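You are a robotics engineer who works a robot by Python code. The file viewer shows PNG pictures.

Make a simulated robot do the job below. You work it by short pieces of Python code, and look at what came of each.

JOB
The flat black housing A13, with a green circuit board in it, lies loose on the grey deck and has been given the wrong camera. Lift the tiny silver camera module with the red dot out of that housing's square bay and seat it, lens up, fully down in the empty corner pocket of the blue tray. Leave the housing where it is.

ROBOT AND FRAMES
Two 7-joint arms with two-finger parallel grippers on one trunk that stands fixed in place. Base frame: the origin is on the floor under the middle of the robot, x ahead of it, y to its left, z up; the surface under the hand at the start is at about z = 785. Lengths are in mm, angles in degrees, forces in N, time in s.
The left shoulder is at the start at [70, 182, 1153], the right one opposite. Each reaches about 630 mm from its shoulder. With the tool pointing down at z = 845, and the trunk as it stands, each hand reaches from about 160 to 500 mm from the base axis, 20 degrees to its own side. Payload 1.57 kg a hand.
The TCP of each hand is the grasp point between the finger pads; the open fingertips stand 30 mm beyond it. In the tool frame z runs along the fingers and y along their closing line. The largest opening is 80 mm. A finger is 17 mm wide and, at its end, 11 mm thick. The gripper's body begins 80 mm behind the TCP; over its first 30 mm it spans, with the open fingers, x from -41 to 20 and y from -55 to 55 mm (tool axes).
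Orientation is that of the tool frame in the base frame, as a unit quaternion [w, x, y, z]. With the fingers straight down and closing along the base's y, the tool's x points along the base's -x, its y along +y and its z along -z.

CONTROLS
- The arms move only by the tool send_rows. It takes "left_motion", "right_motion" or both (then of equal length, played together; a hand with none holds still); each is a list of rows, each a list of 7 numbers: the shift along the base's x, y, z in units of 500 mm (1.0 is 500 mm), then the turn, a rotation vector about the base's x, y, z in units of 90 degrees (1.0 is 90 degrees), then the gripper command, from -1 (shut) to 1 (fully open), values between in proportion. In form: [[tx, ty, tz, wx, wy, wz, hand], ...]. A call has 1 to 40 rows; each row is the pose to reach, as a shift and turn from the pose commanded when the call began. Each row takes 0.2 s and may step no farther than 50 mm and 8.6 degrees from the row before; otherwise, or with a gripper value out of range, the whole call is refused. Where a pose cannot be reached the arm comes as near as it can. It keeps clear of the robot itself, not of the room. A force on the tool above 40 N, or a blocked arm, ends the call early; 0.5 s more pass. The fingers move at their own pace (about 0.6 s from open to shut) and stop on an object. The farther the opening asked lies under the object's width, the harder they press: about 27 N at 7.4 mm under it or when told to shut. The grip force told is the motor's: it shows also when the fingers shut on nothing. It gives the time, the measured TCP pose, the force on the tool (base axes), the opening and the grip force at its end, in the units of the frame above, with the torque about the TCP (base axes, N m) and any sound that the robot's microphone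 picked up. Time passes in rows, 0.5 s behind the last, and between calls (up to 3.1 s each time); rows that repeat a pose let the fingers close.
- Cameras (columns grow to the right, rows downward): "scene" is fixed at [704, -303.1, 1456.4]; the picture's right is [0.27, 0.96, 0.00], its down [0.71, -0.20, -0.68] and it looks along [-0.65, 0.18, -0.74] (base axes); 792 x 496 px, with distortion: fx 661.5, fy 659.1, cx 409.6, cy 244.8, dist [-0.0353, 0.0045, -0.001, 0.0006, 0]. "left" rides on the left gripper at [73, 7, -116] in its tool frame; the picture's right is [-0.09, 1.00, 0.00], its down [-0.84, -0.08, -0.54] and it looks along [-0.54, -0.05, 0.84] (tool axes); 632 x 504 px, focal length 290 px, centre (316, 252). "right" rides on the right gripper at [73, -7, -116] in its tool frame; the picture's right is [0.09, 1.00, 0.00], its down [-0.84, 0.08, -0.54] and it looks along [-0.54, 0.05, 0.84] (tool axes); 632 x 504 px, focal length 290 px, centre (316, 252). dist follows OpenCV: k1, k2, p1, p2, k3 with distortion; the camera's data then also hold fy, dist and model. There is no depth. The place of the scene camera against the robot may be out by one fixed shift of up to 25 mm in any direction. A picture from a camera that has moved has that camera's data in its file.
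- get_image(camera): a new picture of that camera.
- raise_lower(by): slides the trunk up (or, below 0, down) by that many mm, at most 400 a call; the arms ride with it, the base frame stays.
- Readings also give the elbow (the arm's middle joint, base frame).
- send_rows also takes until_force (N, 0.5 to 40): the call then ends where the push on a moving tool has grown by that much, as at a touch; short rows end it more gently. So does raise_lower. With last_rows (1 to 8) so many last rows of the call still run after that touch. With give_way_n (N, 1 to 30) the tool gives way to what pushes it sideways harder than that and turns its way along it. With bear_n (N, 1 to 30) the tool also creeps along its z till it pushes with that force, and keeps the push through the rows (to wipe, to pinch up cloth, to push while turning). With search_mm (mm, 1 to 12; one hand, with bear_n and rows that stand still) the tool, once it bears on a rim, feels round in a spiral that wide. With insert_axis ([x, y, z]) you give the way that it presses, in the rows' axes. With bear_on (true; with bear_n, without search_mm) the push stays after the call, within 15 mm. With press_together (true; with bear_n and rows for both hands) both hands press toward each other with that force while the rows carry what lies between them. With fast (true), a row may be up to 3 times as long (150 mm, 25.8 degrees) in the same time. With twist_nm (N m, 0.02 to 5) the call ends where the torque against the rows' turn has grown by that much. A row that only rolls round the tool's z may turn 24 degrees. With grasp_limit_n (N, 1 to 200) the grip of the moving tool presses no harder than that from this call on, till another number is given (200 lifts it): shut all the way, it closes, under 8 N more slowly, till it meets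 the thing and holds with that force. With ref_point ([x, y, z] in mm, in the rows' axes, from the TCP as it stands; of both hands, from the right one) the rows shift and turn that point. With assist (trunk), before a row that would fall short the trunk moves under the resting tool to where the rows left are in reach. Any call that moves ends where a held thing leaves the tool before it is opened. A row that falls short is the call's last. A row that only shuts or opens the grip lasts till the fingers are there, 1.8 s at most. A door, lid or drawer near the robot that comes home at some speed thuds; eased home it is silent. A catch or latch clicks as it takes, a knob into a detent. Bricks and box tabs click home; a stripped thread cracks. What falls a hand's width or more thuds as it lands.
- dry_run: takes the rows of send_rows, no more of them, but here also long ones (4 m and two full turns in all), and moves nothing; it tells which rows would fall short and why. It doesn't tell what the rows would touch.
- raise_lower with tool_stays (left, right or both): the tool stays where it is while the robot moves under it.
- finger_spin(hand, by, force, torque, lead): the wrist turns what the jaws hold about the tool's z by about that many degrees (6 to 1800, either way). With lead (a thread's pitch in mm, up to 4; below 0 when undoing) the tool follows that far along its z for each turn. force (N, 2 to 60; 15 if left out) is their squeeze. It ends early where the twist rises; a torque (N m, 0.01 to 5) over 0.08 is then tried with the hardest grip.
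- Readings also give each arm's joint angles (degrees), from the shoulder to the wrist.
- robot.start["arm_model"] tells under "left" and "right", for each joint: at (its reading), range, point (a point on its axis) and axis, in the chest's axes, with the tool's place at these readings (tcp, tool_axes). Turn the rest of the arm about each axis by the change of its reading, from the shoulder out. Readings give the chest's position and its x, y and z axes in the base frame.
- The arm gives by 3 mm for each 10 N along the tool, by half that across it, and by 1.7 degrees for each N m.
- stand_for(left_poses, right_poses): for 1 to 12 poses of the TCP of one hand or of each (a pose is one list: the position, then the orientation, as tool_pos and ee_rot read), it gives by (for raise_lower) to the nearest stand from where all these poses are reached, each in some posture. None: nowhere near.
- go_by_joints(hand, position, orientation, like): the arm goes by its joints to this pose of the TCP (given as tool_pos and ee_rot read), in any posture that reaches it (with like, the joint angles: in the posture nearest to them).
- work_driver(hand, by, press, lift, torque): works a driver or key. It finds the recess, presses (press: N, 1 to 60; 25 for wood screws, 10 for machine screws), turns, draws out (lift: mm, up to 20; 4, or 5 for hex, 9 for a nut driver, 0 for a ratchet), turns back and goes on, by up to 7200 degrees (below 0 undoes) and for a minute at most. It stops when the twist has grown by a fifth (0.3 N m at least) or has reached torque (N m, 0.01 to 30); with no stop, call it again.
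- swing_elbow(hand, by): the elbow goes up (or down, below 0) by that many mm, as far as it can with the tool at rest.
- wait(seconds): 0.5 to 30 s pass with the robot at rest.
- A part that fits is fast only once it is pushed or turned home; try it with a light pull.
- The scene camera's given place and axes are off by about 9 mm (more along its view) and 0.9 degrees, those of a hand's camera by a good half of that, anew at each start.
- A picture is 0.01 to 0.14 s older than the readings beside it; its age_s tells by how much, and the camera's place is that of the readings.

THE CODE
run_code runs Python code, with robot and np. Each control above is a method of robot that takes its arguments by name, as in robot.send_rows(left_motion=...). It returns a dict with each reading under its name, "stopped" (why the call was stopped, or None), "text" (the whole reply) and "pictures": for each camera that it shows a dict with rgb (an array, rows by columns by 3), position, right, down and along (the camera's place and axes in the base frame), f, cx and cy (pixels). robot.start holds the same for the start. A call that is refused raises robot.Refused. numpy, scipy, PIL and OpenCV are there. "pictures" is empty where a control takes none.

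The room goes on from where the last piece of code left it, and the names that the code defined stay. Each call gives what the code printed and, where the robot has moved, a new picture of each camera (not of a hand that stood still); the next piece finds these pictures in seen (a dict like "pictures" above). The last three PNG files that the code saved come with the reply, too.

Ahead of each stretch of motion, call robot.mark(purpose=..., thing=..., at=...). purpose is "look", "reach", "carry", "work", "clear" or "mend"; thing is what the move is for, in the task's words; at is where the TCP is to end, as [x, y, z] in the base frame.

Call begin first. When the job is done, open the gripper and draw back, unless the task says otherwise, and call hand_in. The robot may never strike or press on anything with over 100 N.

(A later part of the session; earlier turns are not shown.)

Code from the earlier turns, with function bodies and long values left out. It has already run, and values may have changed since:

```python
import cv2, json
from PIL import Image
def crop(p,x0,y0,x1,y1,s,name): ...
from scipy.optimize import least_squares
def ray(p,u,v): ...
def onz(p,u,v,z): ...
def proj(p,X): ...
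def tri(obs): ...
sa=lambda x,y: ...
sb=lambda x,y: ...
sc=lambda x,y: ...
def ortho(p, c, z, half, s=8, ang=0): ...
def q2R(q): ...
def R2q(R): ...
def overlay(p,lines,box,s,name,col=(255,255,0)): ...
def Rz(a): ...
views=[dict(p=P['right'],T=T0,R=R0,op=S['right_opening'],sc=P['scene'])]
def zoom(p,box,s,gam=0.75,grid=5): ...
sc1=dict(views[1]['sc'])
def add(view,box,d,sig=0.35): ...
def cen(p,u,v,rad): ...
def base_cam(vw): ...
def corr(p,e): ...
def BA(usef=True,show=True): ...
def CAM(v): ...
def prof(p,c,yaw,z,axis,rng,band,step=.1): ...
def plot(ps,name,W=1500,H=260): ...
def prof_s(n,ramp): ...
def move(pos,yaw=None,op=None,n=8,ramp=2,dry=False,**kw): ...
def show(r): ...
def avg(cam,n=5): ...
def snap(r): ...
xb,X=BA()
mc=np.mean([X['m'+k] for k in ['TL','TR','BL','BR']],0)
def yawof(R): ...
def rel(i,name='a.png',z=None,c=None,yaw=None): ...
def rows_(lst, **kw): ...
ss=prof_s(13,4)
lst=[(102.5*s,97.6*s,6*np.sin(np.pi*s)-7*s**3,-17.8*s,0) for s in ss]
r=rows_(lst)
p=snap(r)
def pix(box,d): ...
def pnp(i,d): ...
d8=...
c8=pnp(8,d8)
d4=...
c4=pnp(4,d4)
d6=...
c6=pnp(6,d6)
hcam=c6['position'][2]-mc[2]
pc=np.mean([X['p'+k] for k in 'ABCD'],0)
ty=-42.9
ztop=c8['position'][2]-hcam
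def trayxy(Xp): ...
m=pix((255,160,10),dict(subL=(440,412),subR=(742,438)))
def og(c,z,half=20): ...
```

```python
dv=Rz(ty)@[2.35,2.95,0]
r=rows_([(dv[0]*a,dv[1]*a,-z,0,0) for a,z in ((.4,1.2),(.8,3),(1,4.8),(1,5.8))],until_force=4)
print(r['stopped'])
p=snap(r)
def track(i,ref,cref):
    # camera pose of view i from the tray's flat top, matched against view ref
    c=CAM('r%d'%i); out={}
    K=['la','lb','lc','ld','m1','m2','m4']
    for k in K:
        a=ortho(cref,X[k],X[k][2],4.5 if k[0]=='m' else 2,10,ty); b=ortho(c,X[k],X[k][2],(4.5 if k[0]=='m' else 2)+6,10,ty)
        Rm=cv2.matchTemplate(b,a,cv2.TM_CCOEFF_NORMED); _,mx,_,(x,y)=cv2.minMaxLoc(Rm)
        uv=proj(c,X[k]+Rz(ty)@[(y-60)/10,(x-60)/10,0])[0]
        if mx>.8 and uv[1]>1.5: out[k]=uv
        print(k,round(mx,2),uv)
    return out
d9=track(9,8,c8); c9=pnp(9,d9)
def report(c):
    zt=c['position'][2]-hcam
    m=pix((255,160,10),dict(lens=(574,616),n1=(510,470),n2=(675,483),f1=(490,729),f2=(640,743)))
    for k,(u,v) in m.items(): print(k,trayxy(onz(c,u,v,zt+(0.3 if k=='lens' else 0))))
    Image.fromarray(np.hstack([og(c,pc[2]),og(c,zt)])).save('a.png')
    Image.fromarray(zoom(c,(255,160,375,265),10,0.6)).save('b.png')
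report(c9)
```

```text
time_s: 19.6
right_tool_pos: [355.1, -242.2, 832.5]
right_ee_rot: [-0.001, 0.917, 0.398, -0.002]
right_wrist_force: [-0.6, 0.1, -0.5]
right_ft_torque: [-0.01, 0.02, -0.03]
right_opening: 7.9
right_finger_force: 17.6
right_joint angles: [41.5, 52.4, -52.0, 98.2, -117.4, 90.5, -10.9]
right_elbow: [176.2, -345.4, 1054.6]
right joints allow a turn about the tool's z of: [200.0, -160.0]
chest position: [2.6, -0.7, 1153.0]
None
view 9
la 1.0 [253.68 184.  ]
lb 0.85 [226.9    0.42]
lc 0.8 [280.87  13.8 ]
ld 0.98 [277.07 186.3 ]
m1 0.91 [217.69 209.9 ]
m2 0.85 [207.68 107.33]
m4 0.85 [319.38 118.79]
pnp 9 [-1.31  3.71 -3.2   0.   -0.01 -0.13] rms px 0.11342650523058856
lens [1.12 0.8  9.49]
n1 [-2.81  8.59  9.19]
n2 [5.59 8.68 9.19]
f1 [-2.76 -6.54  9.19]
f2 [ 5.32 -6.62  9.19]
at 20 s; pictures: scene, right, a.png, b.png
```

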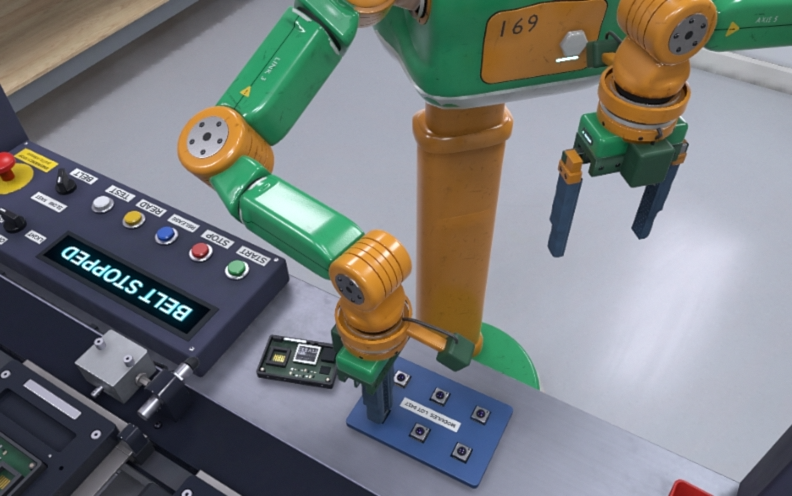

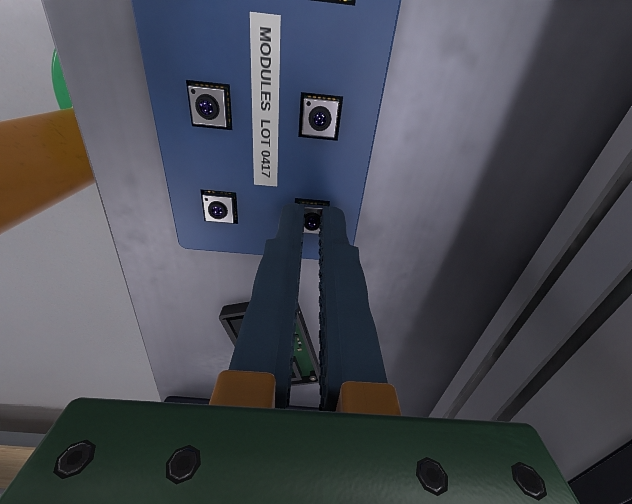

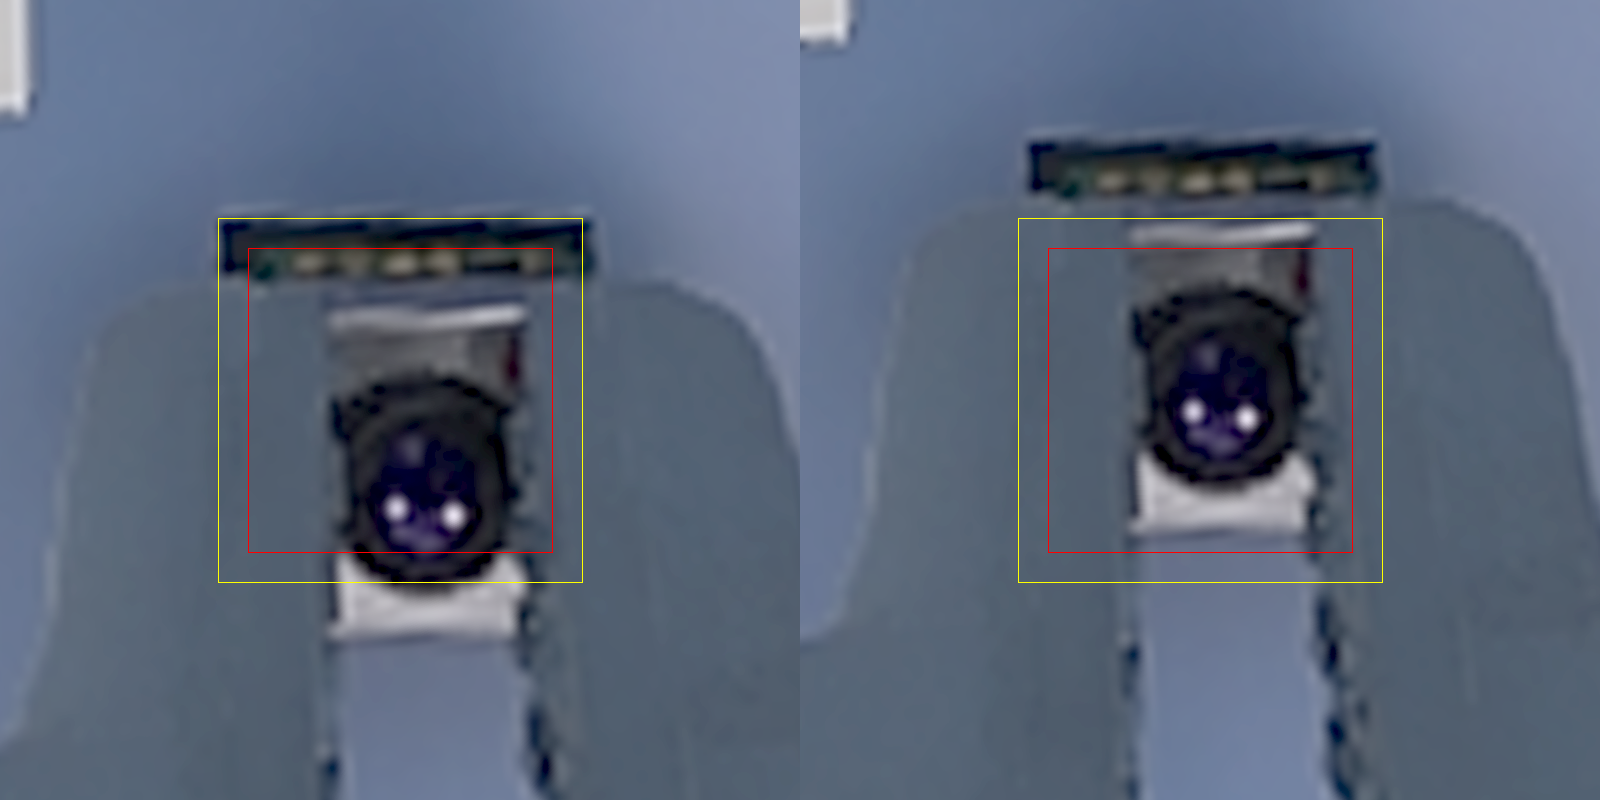

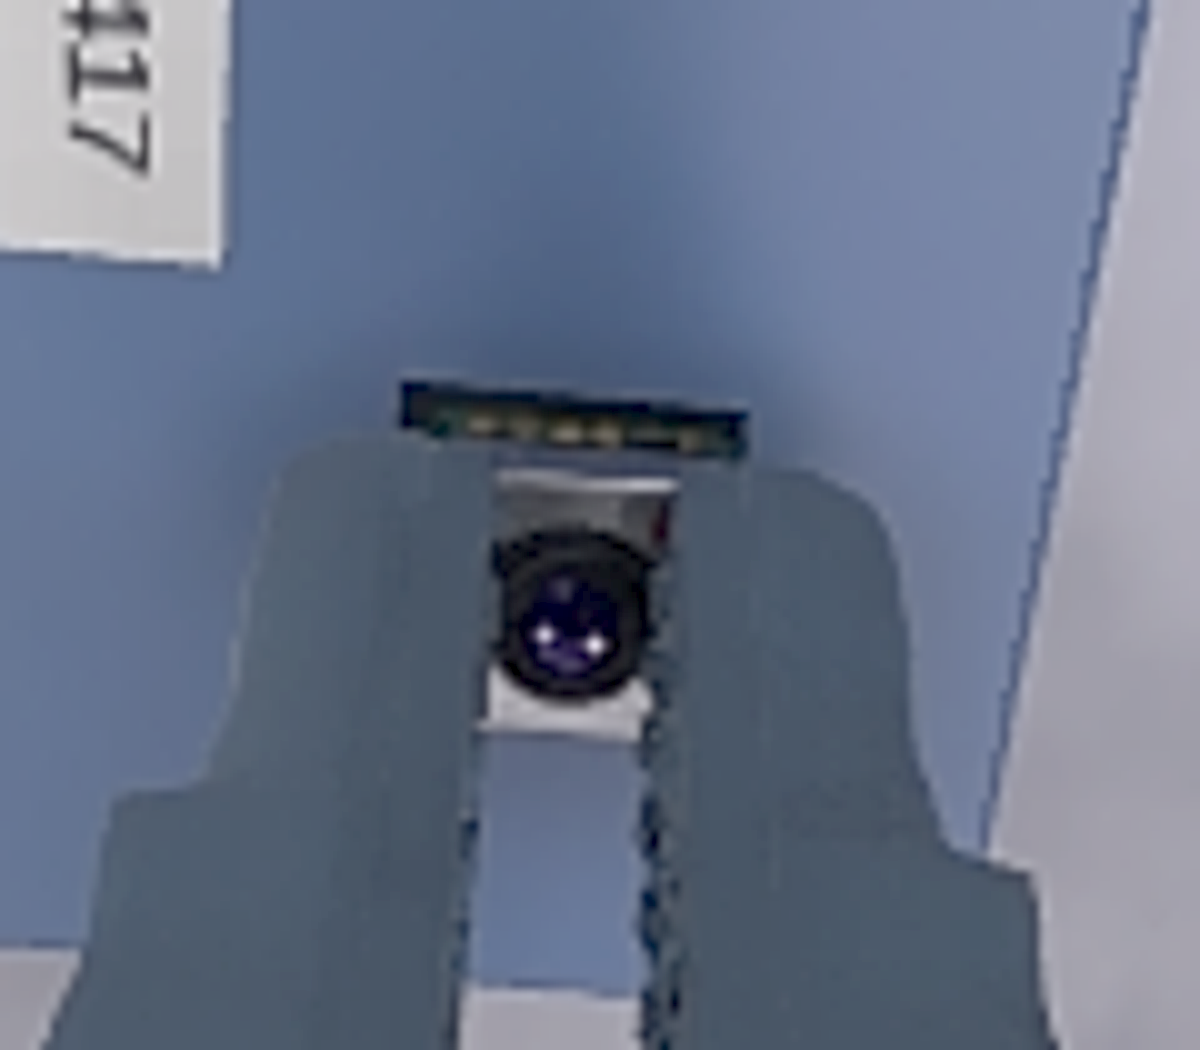

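```python
dv=Rz(ty)@[-0.8,-0.85,0]
r=rows_([(dv[0],dv[1],-0.6*i,0,0) for i in range(1,15)],until_force=3)
print(r['stopped'])
p=snap(r)
c10=pnp(10,track(10,9,c9)); report(c10)
```

```text
time_s: 22.1
right_tool_pos: [353.1, -242.5, 827.0]
right_ee_rot: [-0.001, 0.917, 0.398, -0.001]
right_wrist_force: [-0.6, 0.5, 1.4]
right_ft_torque: [0.0, -0.03, -0.03]
right_opening: 7.9
right_finger_force: 17.2
right_joint angles: [40.9, 52.4, -52.2, 98.0, -117.9, 89.6, -10.9]
right_elbow: [179.0, -342.3, 1049.2]
right joints allow a turn about the tool's z of: [200.0, -160.0]
chest position: [2.3, -0.4, 1153.0]
stopped in row 10 (right hand): the force on the tool changed by as much as was asked; the commanded pose now lies on the row's line, as far along as the tool got
stopped in row 10 (right hand): the force on the tool changed by as much as was asked; the commanded pose now lies on the row's line, as far along as the tool got
view 10
la 0.99 [253.76 185.88]
lb 0.98 [249.05   6.82]
lc 0.98 [282.23  10.12]
ld 0.98 [278.29 189.05]
m1 0.91 [216.99 212.7 ]
m2 0.85 [206.07 107.43]
m4 0.81 [321.79 119.08]
pnp 10 [-1.44  2.89 -2.33 -0.03 -0.08 -0.07] rms px 0.14182162109511964
lens [0.1  0.04 4.71]
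n1 [-3.83  7.85  4.41]
n2 [4.58 7.92 4.41]
f1 [-3.79 -7.3   4.41]
f2 [ 4.29 -7.39  4.41]
at 22 s; pictures: scene, right, a.png, b.png
```

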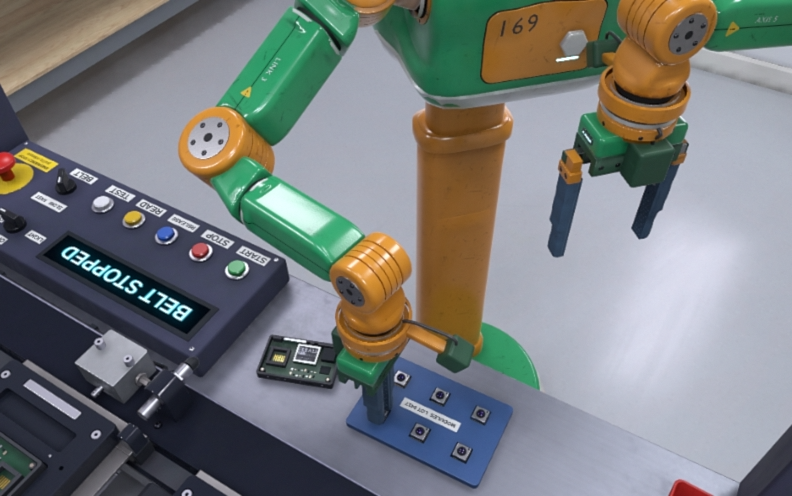

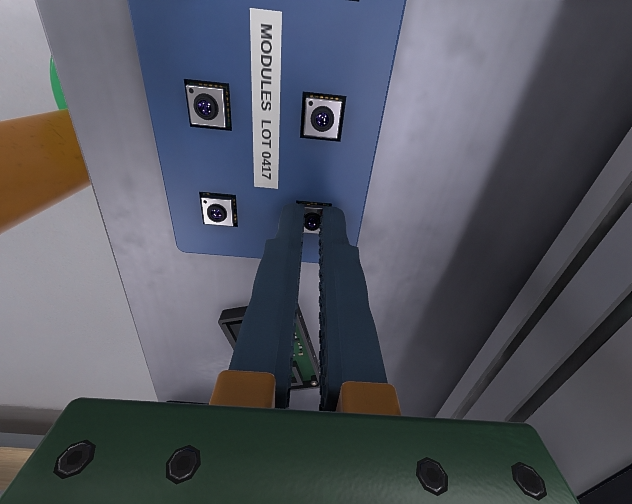

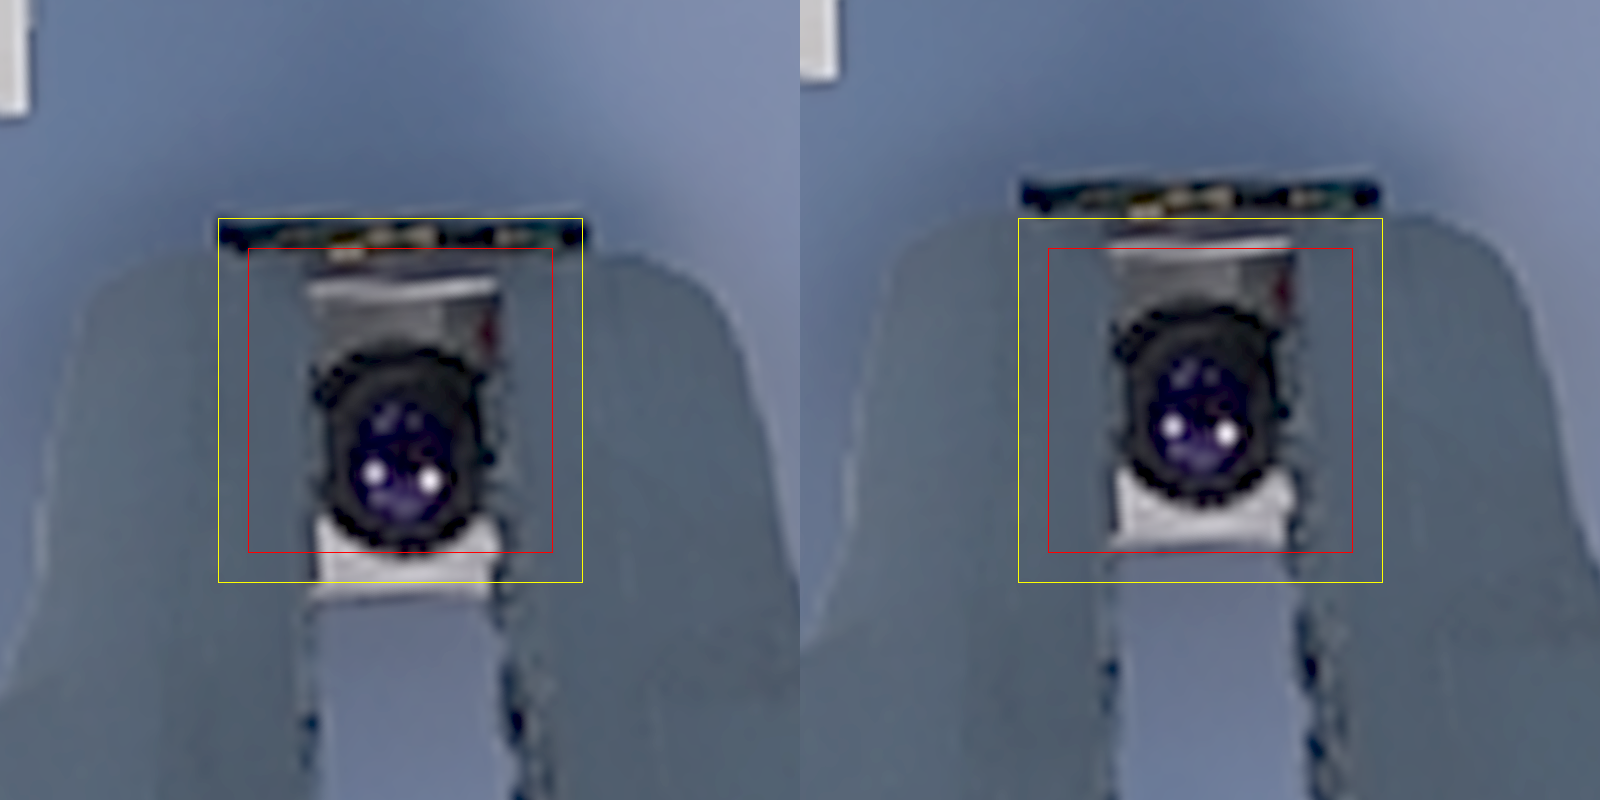

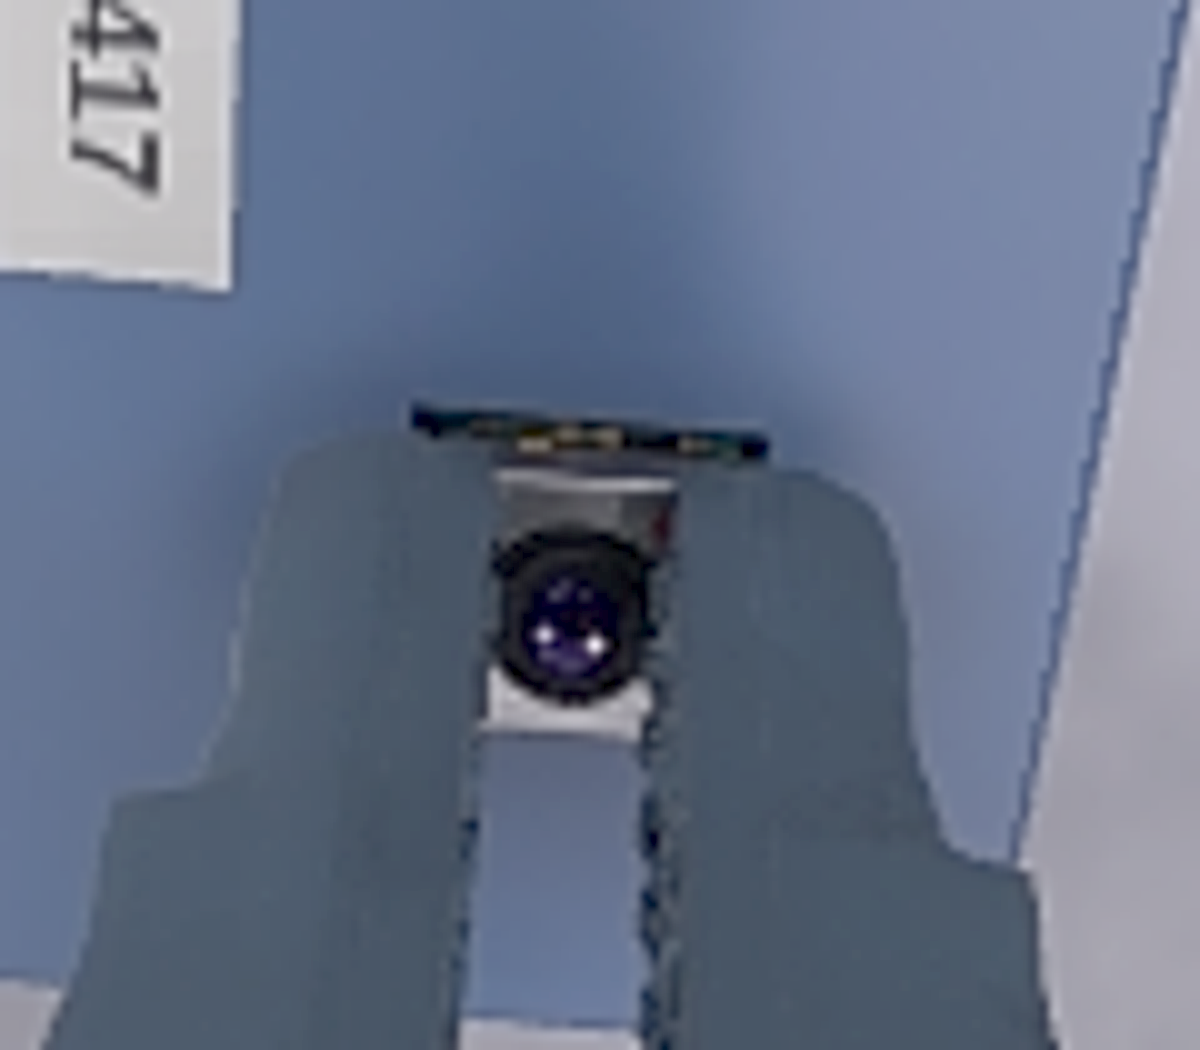

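```python
robot.mark(purpose='clear',thing='camera module with the red dot',at=[353,-242.5,897])
r=rows_([(0,0,0,0,14),(0,0,0.5,0,14),(0,0,4,0,14),(0,0,14,0,28),(0,0,32,0,45),(0,0,52,0,60),(0,0,65,0,60),(0,0,70,0,60)])
print(r['stopped'])
p=snap(r)
c11=pnp(11,track(11,10,c10))
sN=dict(CAM('s'),rgb=views[-1]['sc']['rgb'])
mid=(pc+X['m2'])/2
Image.fromarray(np.hstack([(255*(ortho(c,mid,X['m4'][2],42,10,ty-90)/255.)**.7).astype(np.uint8) for c in (c11,sN)])).save('a.png')
Image.fromarray(zoom(p,(225,90,355,215),10,0.7)).save('b.png')
Image.fromarray(zoom(sN,(245,325,520,495),6,0.7)).save('c.png')
```

```text
time_s: 24.3
right_tool_pos: [350.8, -242.2, 896.6]
right_ee_rot: [0.001, 0.918, 0.397, 0.002]
right_wrist_force: [-0.6, 0.4, 0.3]
right_ft_torque: [0.0, 0.0, 0.02]
right_opening: 59.8
right_finger_force: 0.1
right_joint angles: [48.8, 55.9, -47.7, 106.3, -109.8, 101.4, -6.9]
right_elbow: [182.7, -353.3, 1073.2]
right joints allow a turn about the tool's z of: [180.0, -160.0]
chest position: [2.6, -0.7, 1153.0]
None
view 11
la 0.98 [272.62 150.49]
lb 0.95 [273.86  25.83]
lc 0.97 [295.41  27.91]
ld 0.99 [289.87 152.72]
m1 0.76 [245.41 170.88]
m2 0.8 [242.25  92.59]
m4 0.82 [321.41 100.49]
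pnp 11 [-1.75  1.85 -3.08 -0.01 -0.04 -0.09] rms px 0.12046779067330082
at 24 s; pictures: scene, right, a.png, b.png, c.png
```

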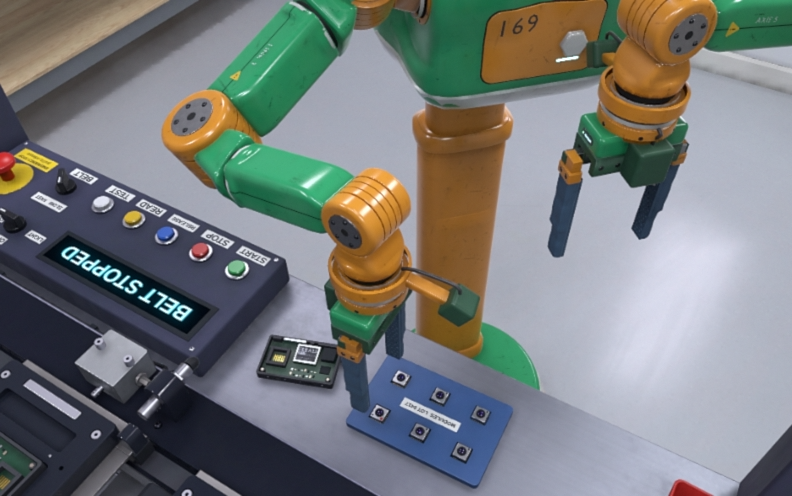

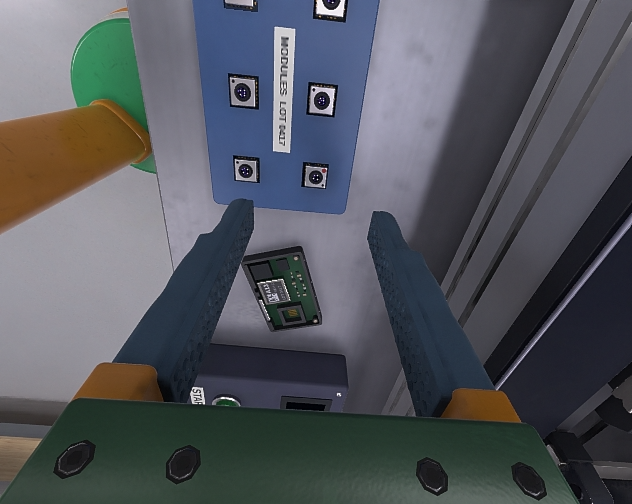

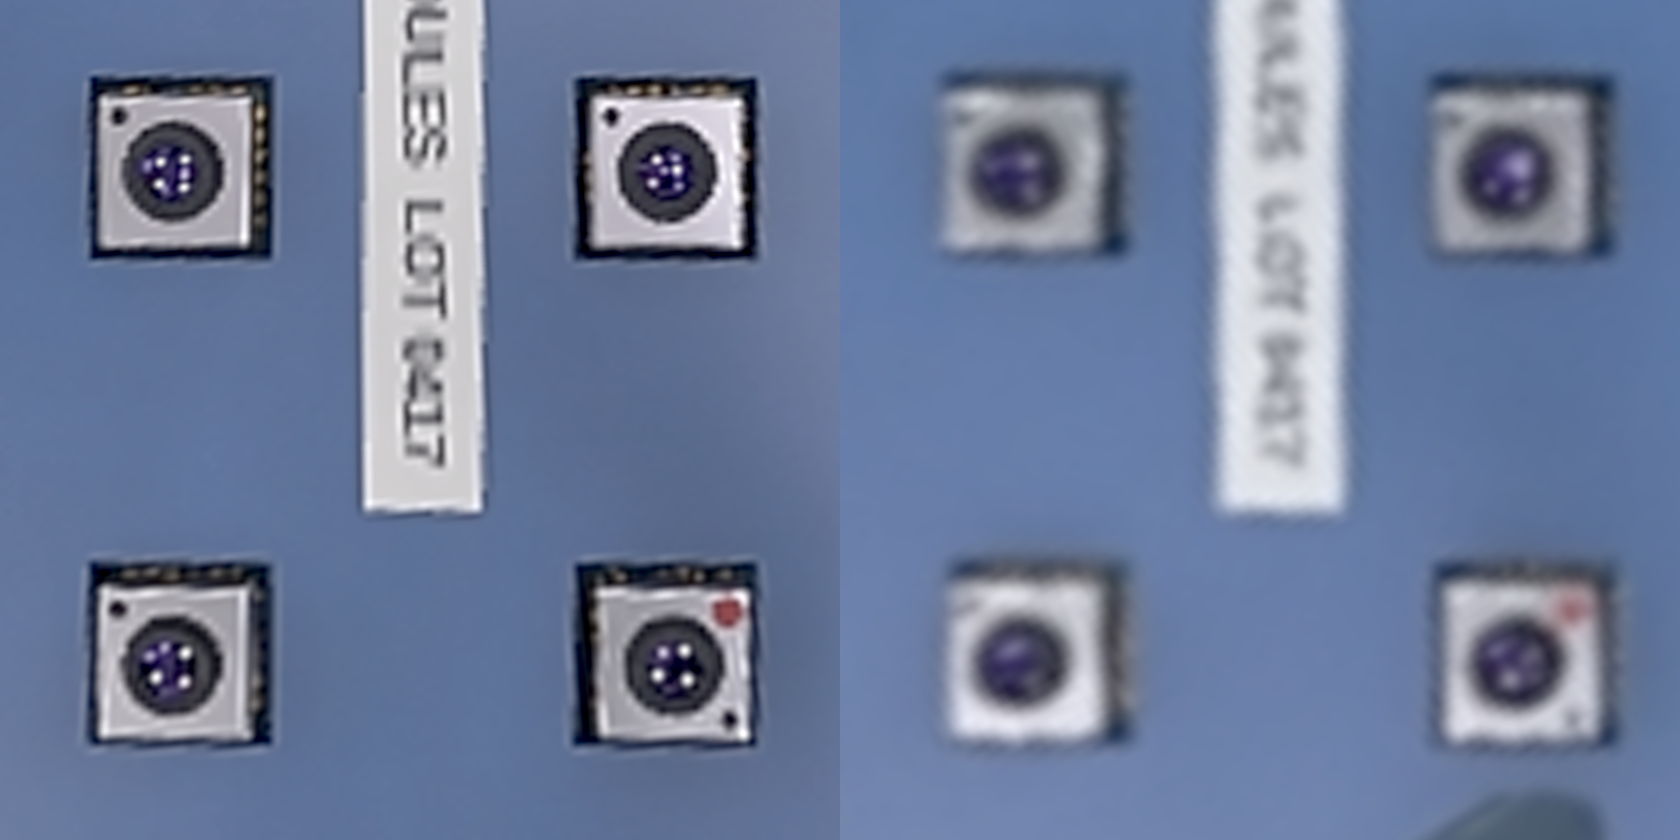

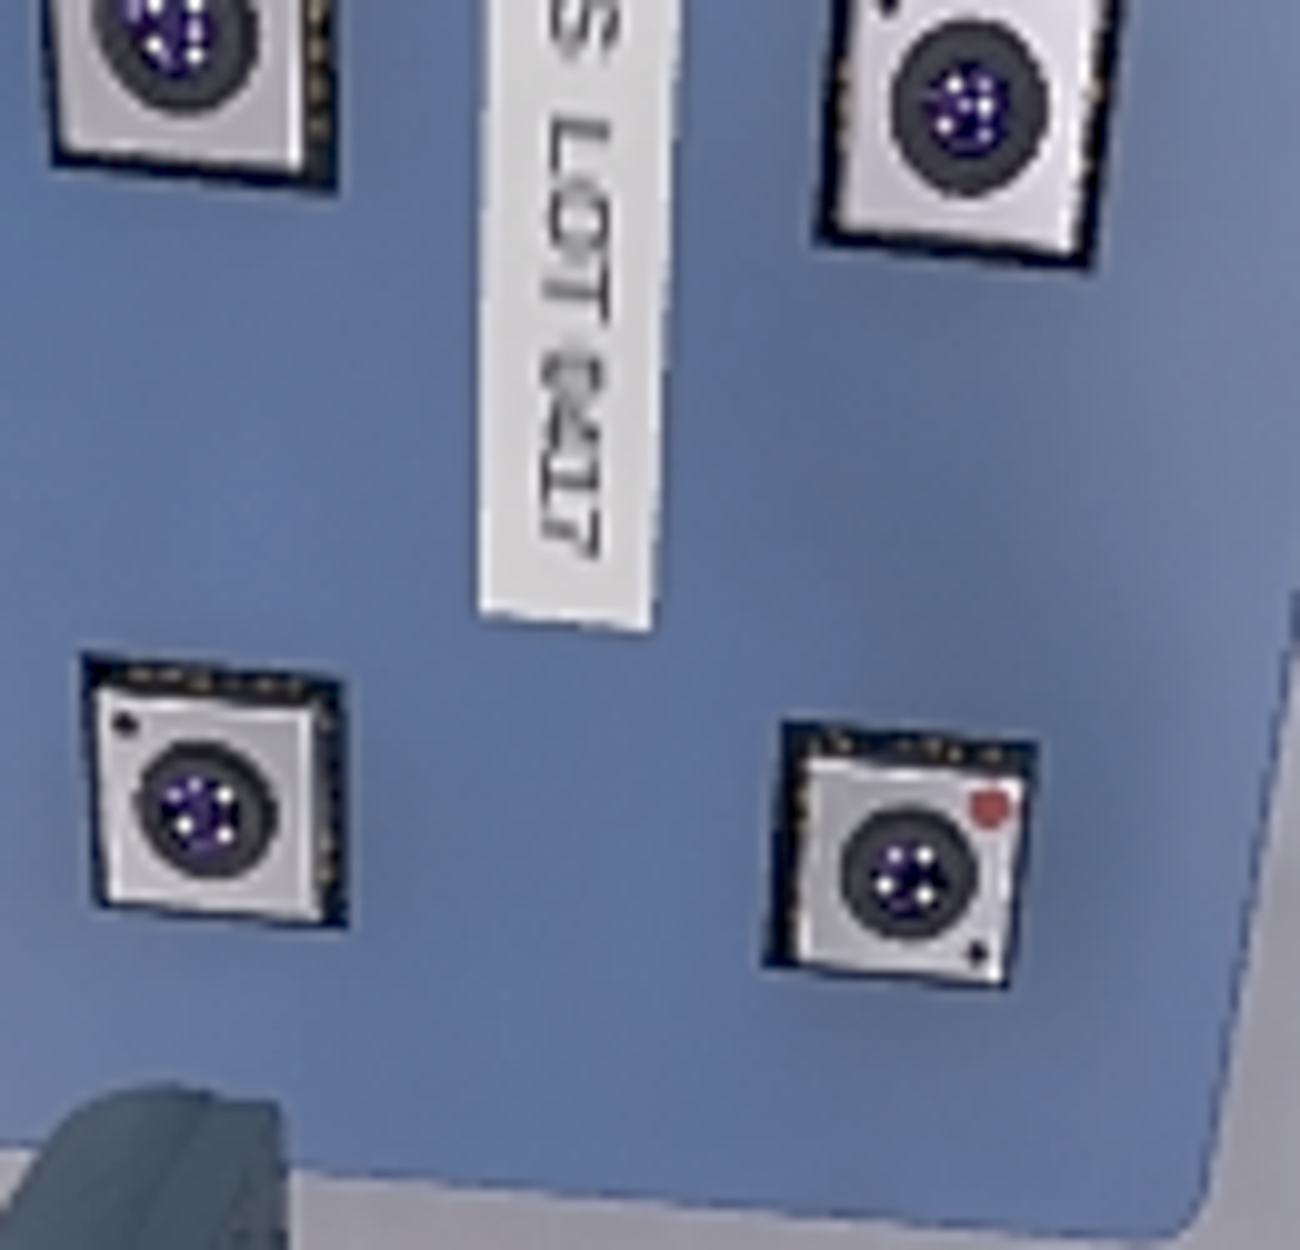

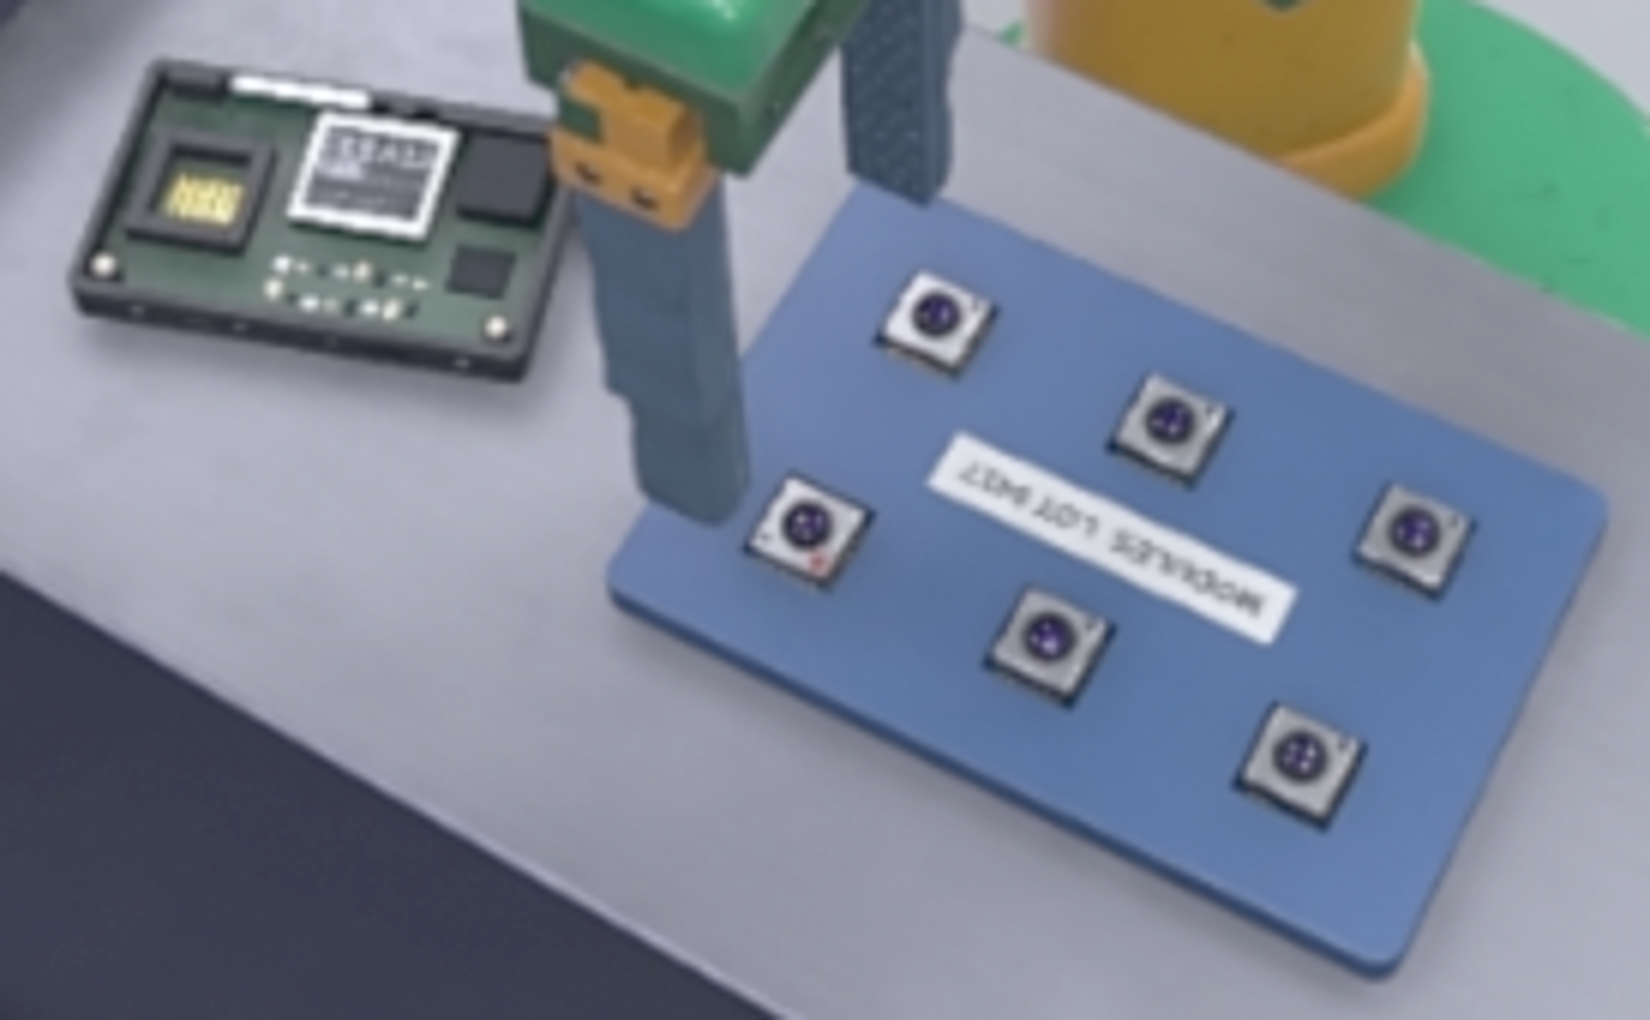

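```python
lN=corr(avg('left'),xb[6:12])
def lens_uv(c,P0):
    im=ortho(c,P0,P0[2],9,20,ty).astype(float).mean(2); best=None
    g=cv2.GaussianBlur(im,(0,0),4); th=np.linspace(0,2*np.pi,72,endpoint=False)
    for a in range(140,221,2):
        for b in range(140,221,2):
            f=lambda R:g[(a+R*np.cos(th)).astype(int),(b+R*np.sin(th)).astype(int)].mean()
            s=f(110)-f(84)
            if best is None or s>best[0]: best=(s,a,b)
    return proj(c,P0+Rz(ty)@[(best[1]-180)/20,(best[2]-180)/20,0])[0]
for k,P0 in [('placed',np.r_[pc[:2],X['m4'][2]]),('m1',X['m1']),('m2',X['m2']),('m4',X['m4'])]:
    Q,e=tri([(c,*lens_uv(c,P0)) for c in (c11,sN,lN)]); print(k,trayxy(Q),e)
print('housing screws',np.array(cen(sc1,327.4,379.2,3.5)),np.array(cen(sN,327.4,379.2,3.5)),np.array(cen(sc1,262,369,3.5)),np.array(cen(sN,262,369,3.5)))
Image.fromarray(zoom(lN,(85,105,260,255),8)).save('a.png')
```

```text
placed [1.19 0.41 4.53] [0.4, 0.2, 0.5]
m1 [-48.65   0.43   4.55] [0.7, 0.5, 0.5]
m2 [-48.65  49.58   4.81] [0.3, 0.3, 0.4]
m4 [ 0.41 49.56  4.91] [0.2, 0.2, 0.3]
housing screws [327.42 379.02] [327.17 378.9 ] [262.06 369.03] [261.92 368.62]
at 24 s; pictures: a.png
```

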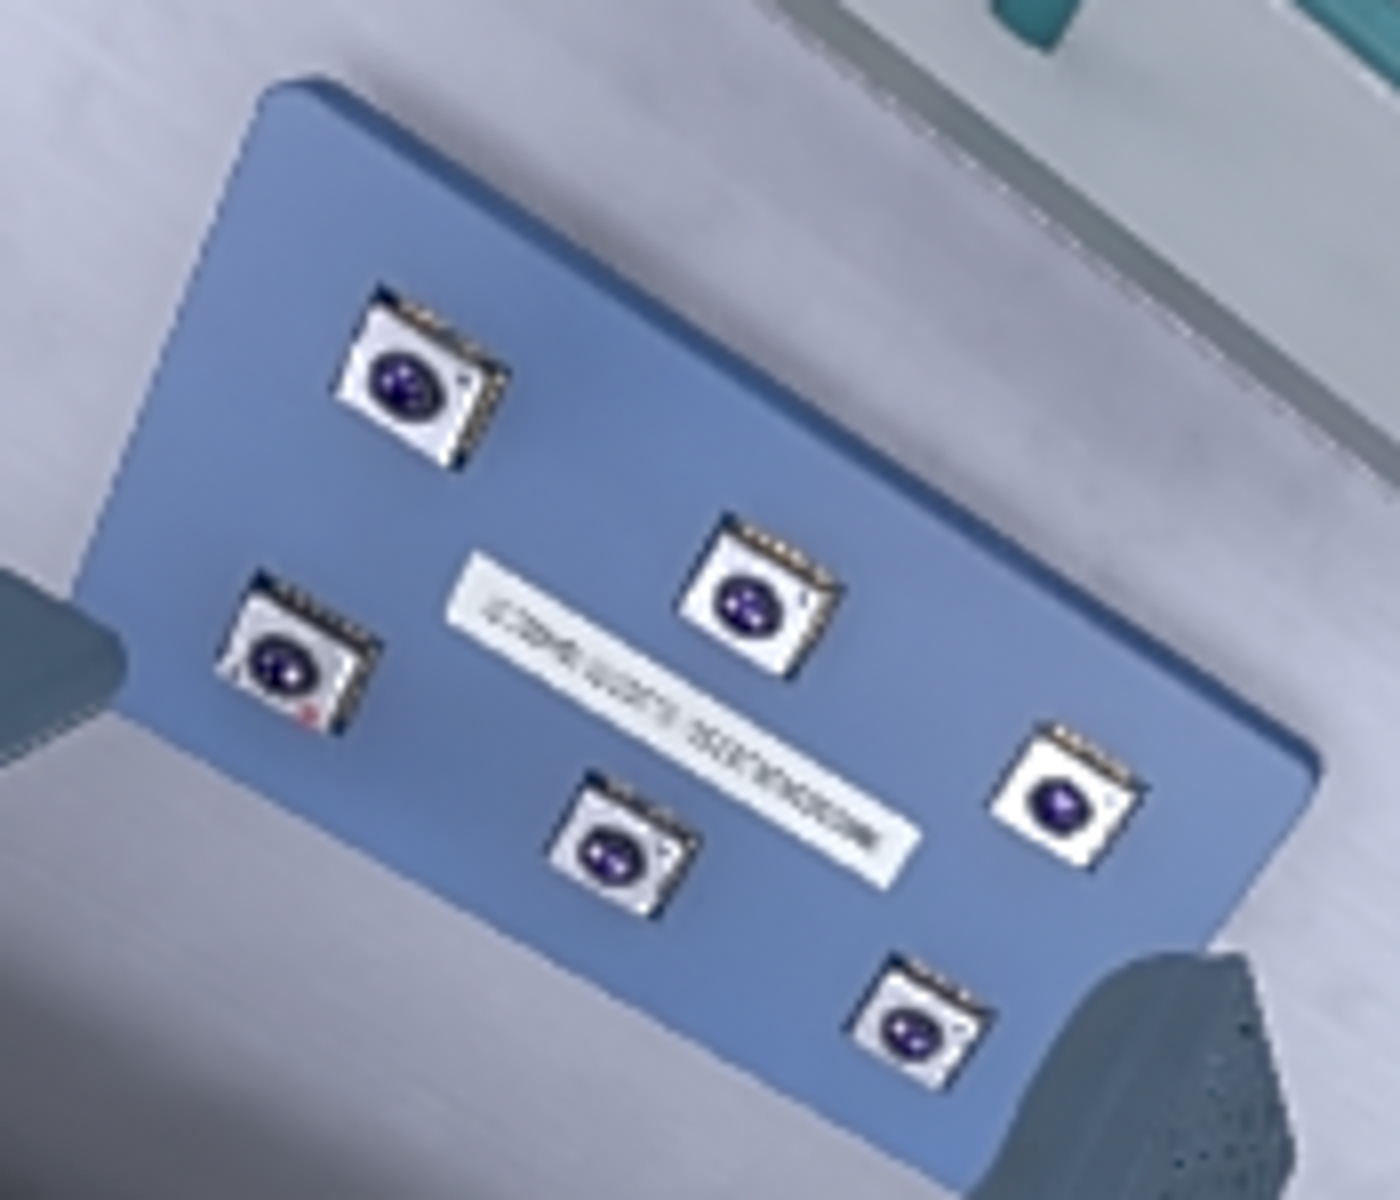

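Request:
hand_in()

```text
Handed in.
```

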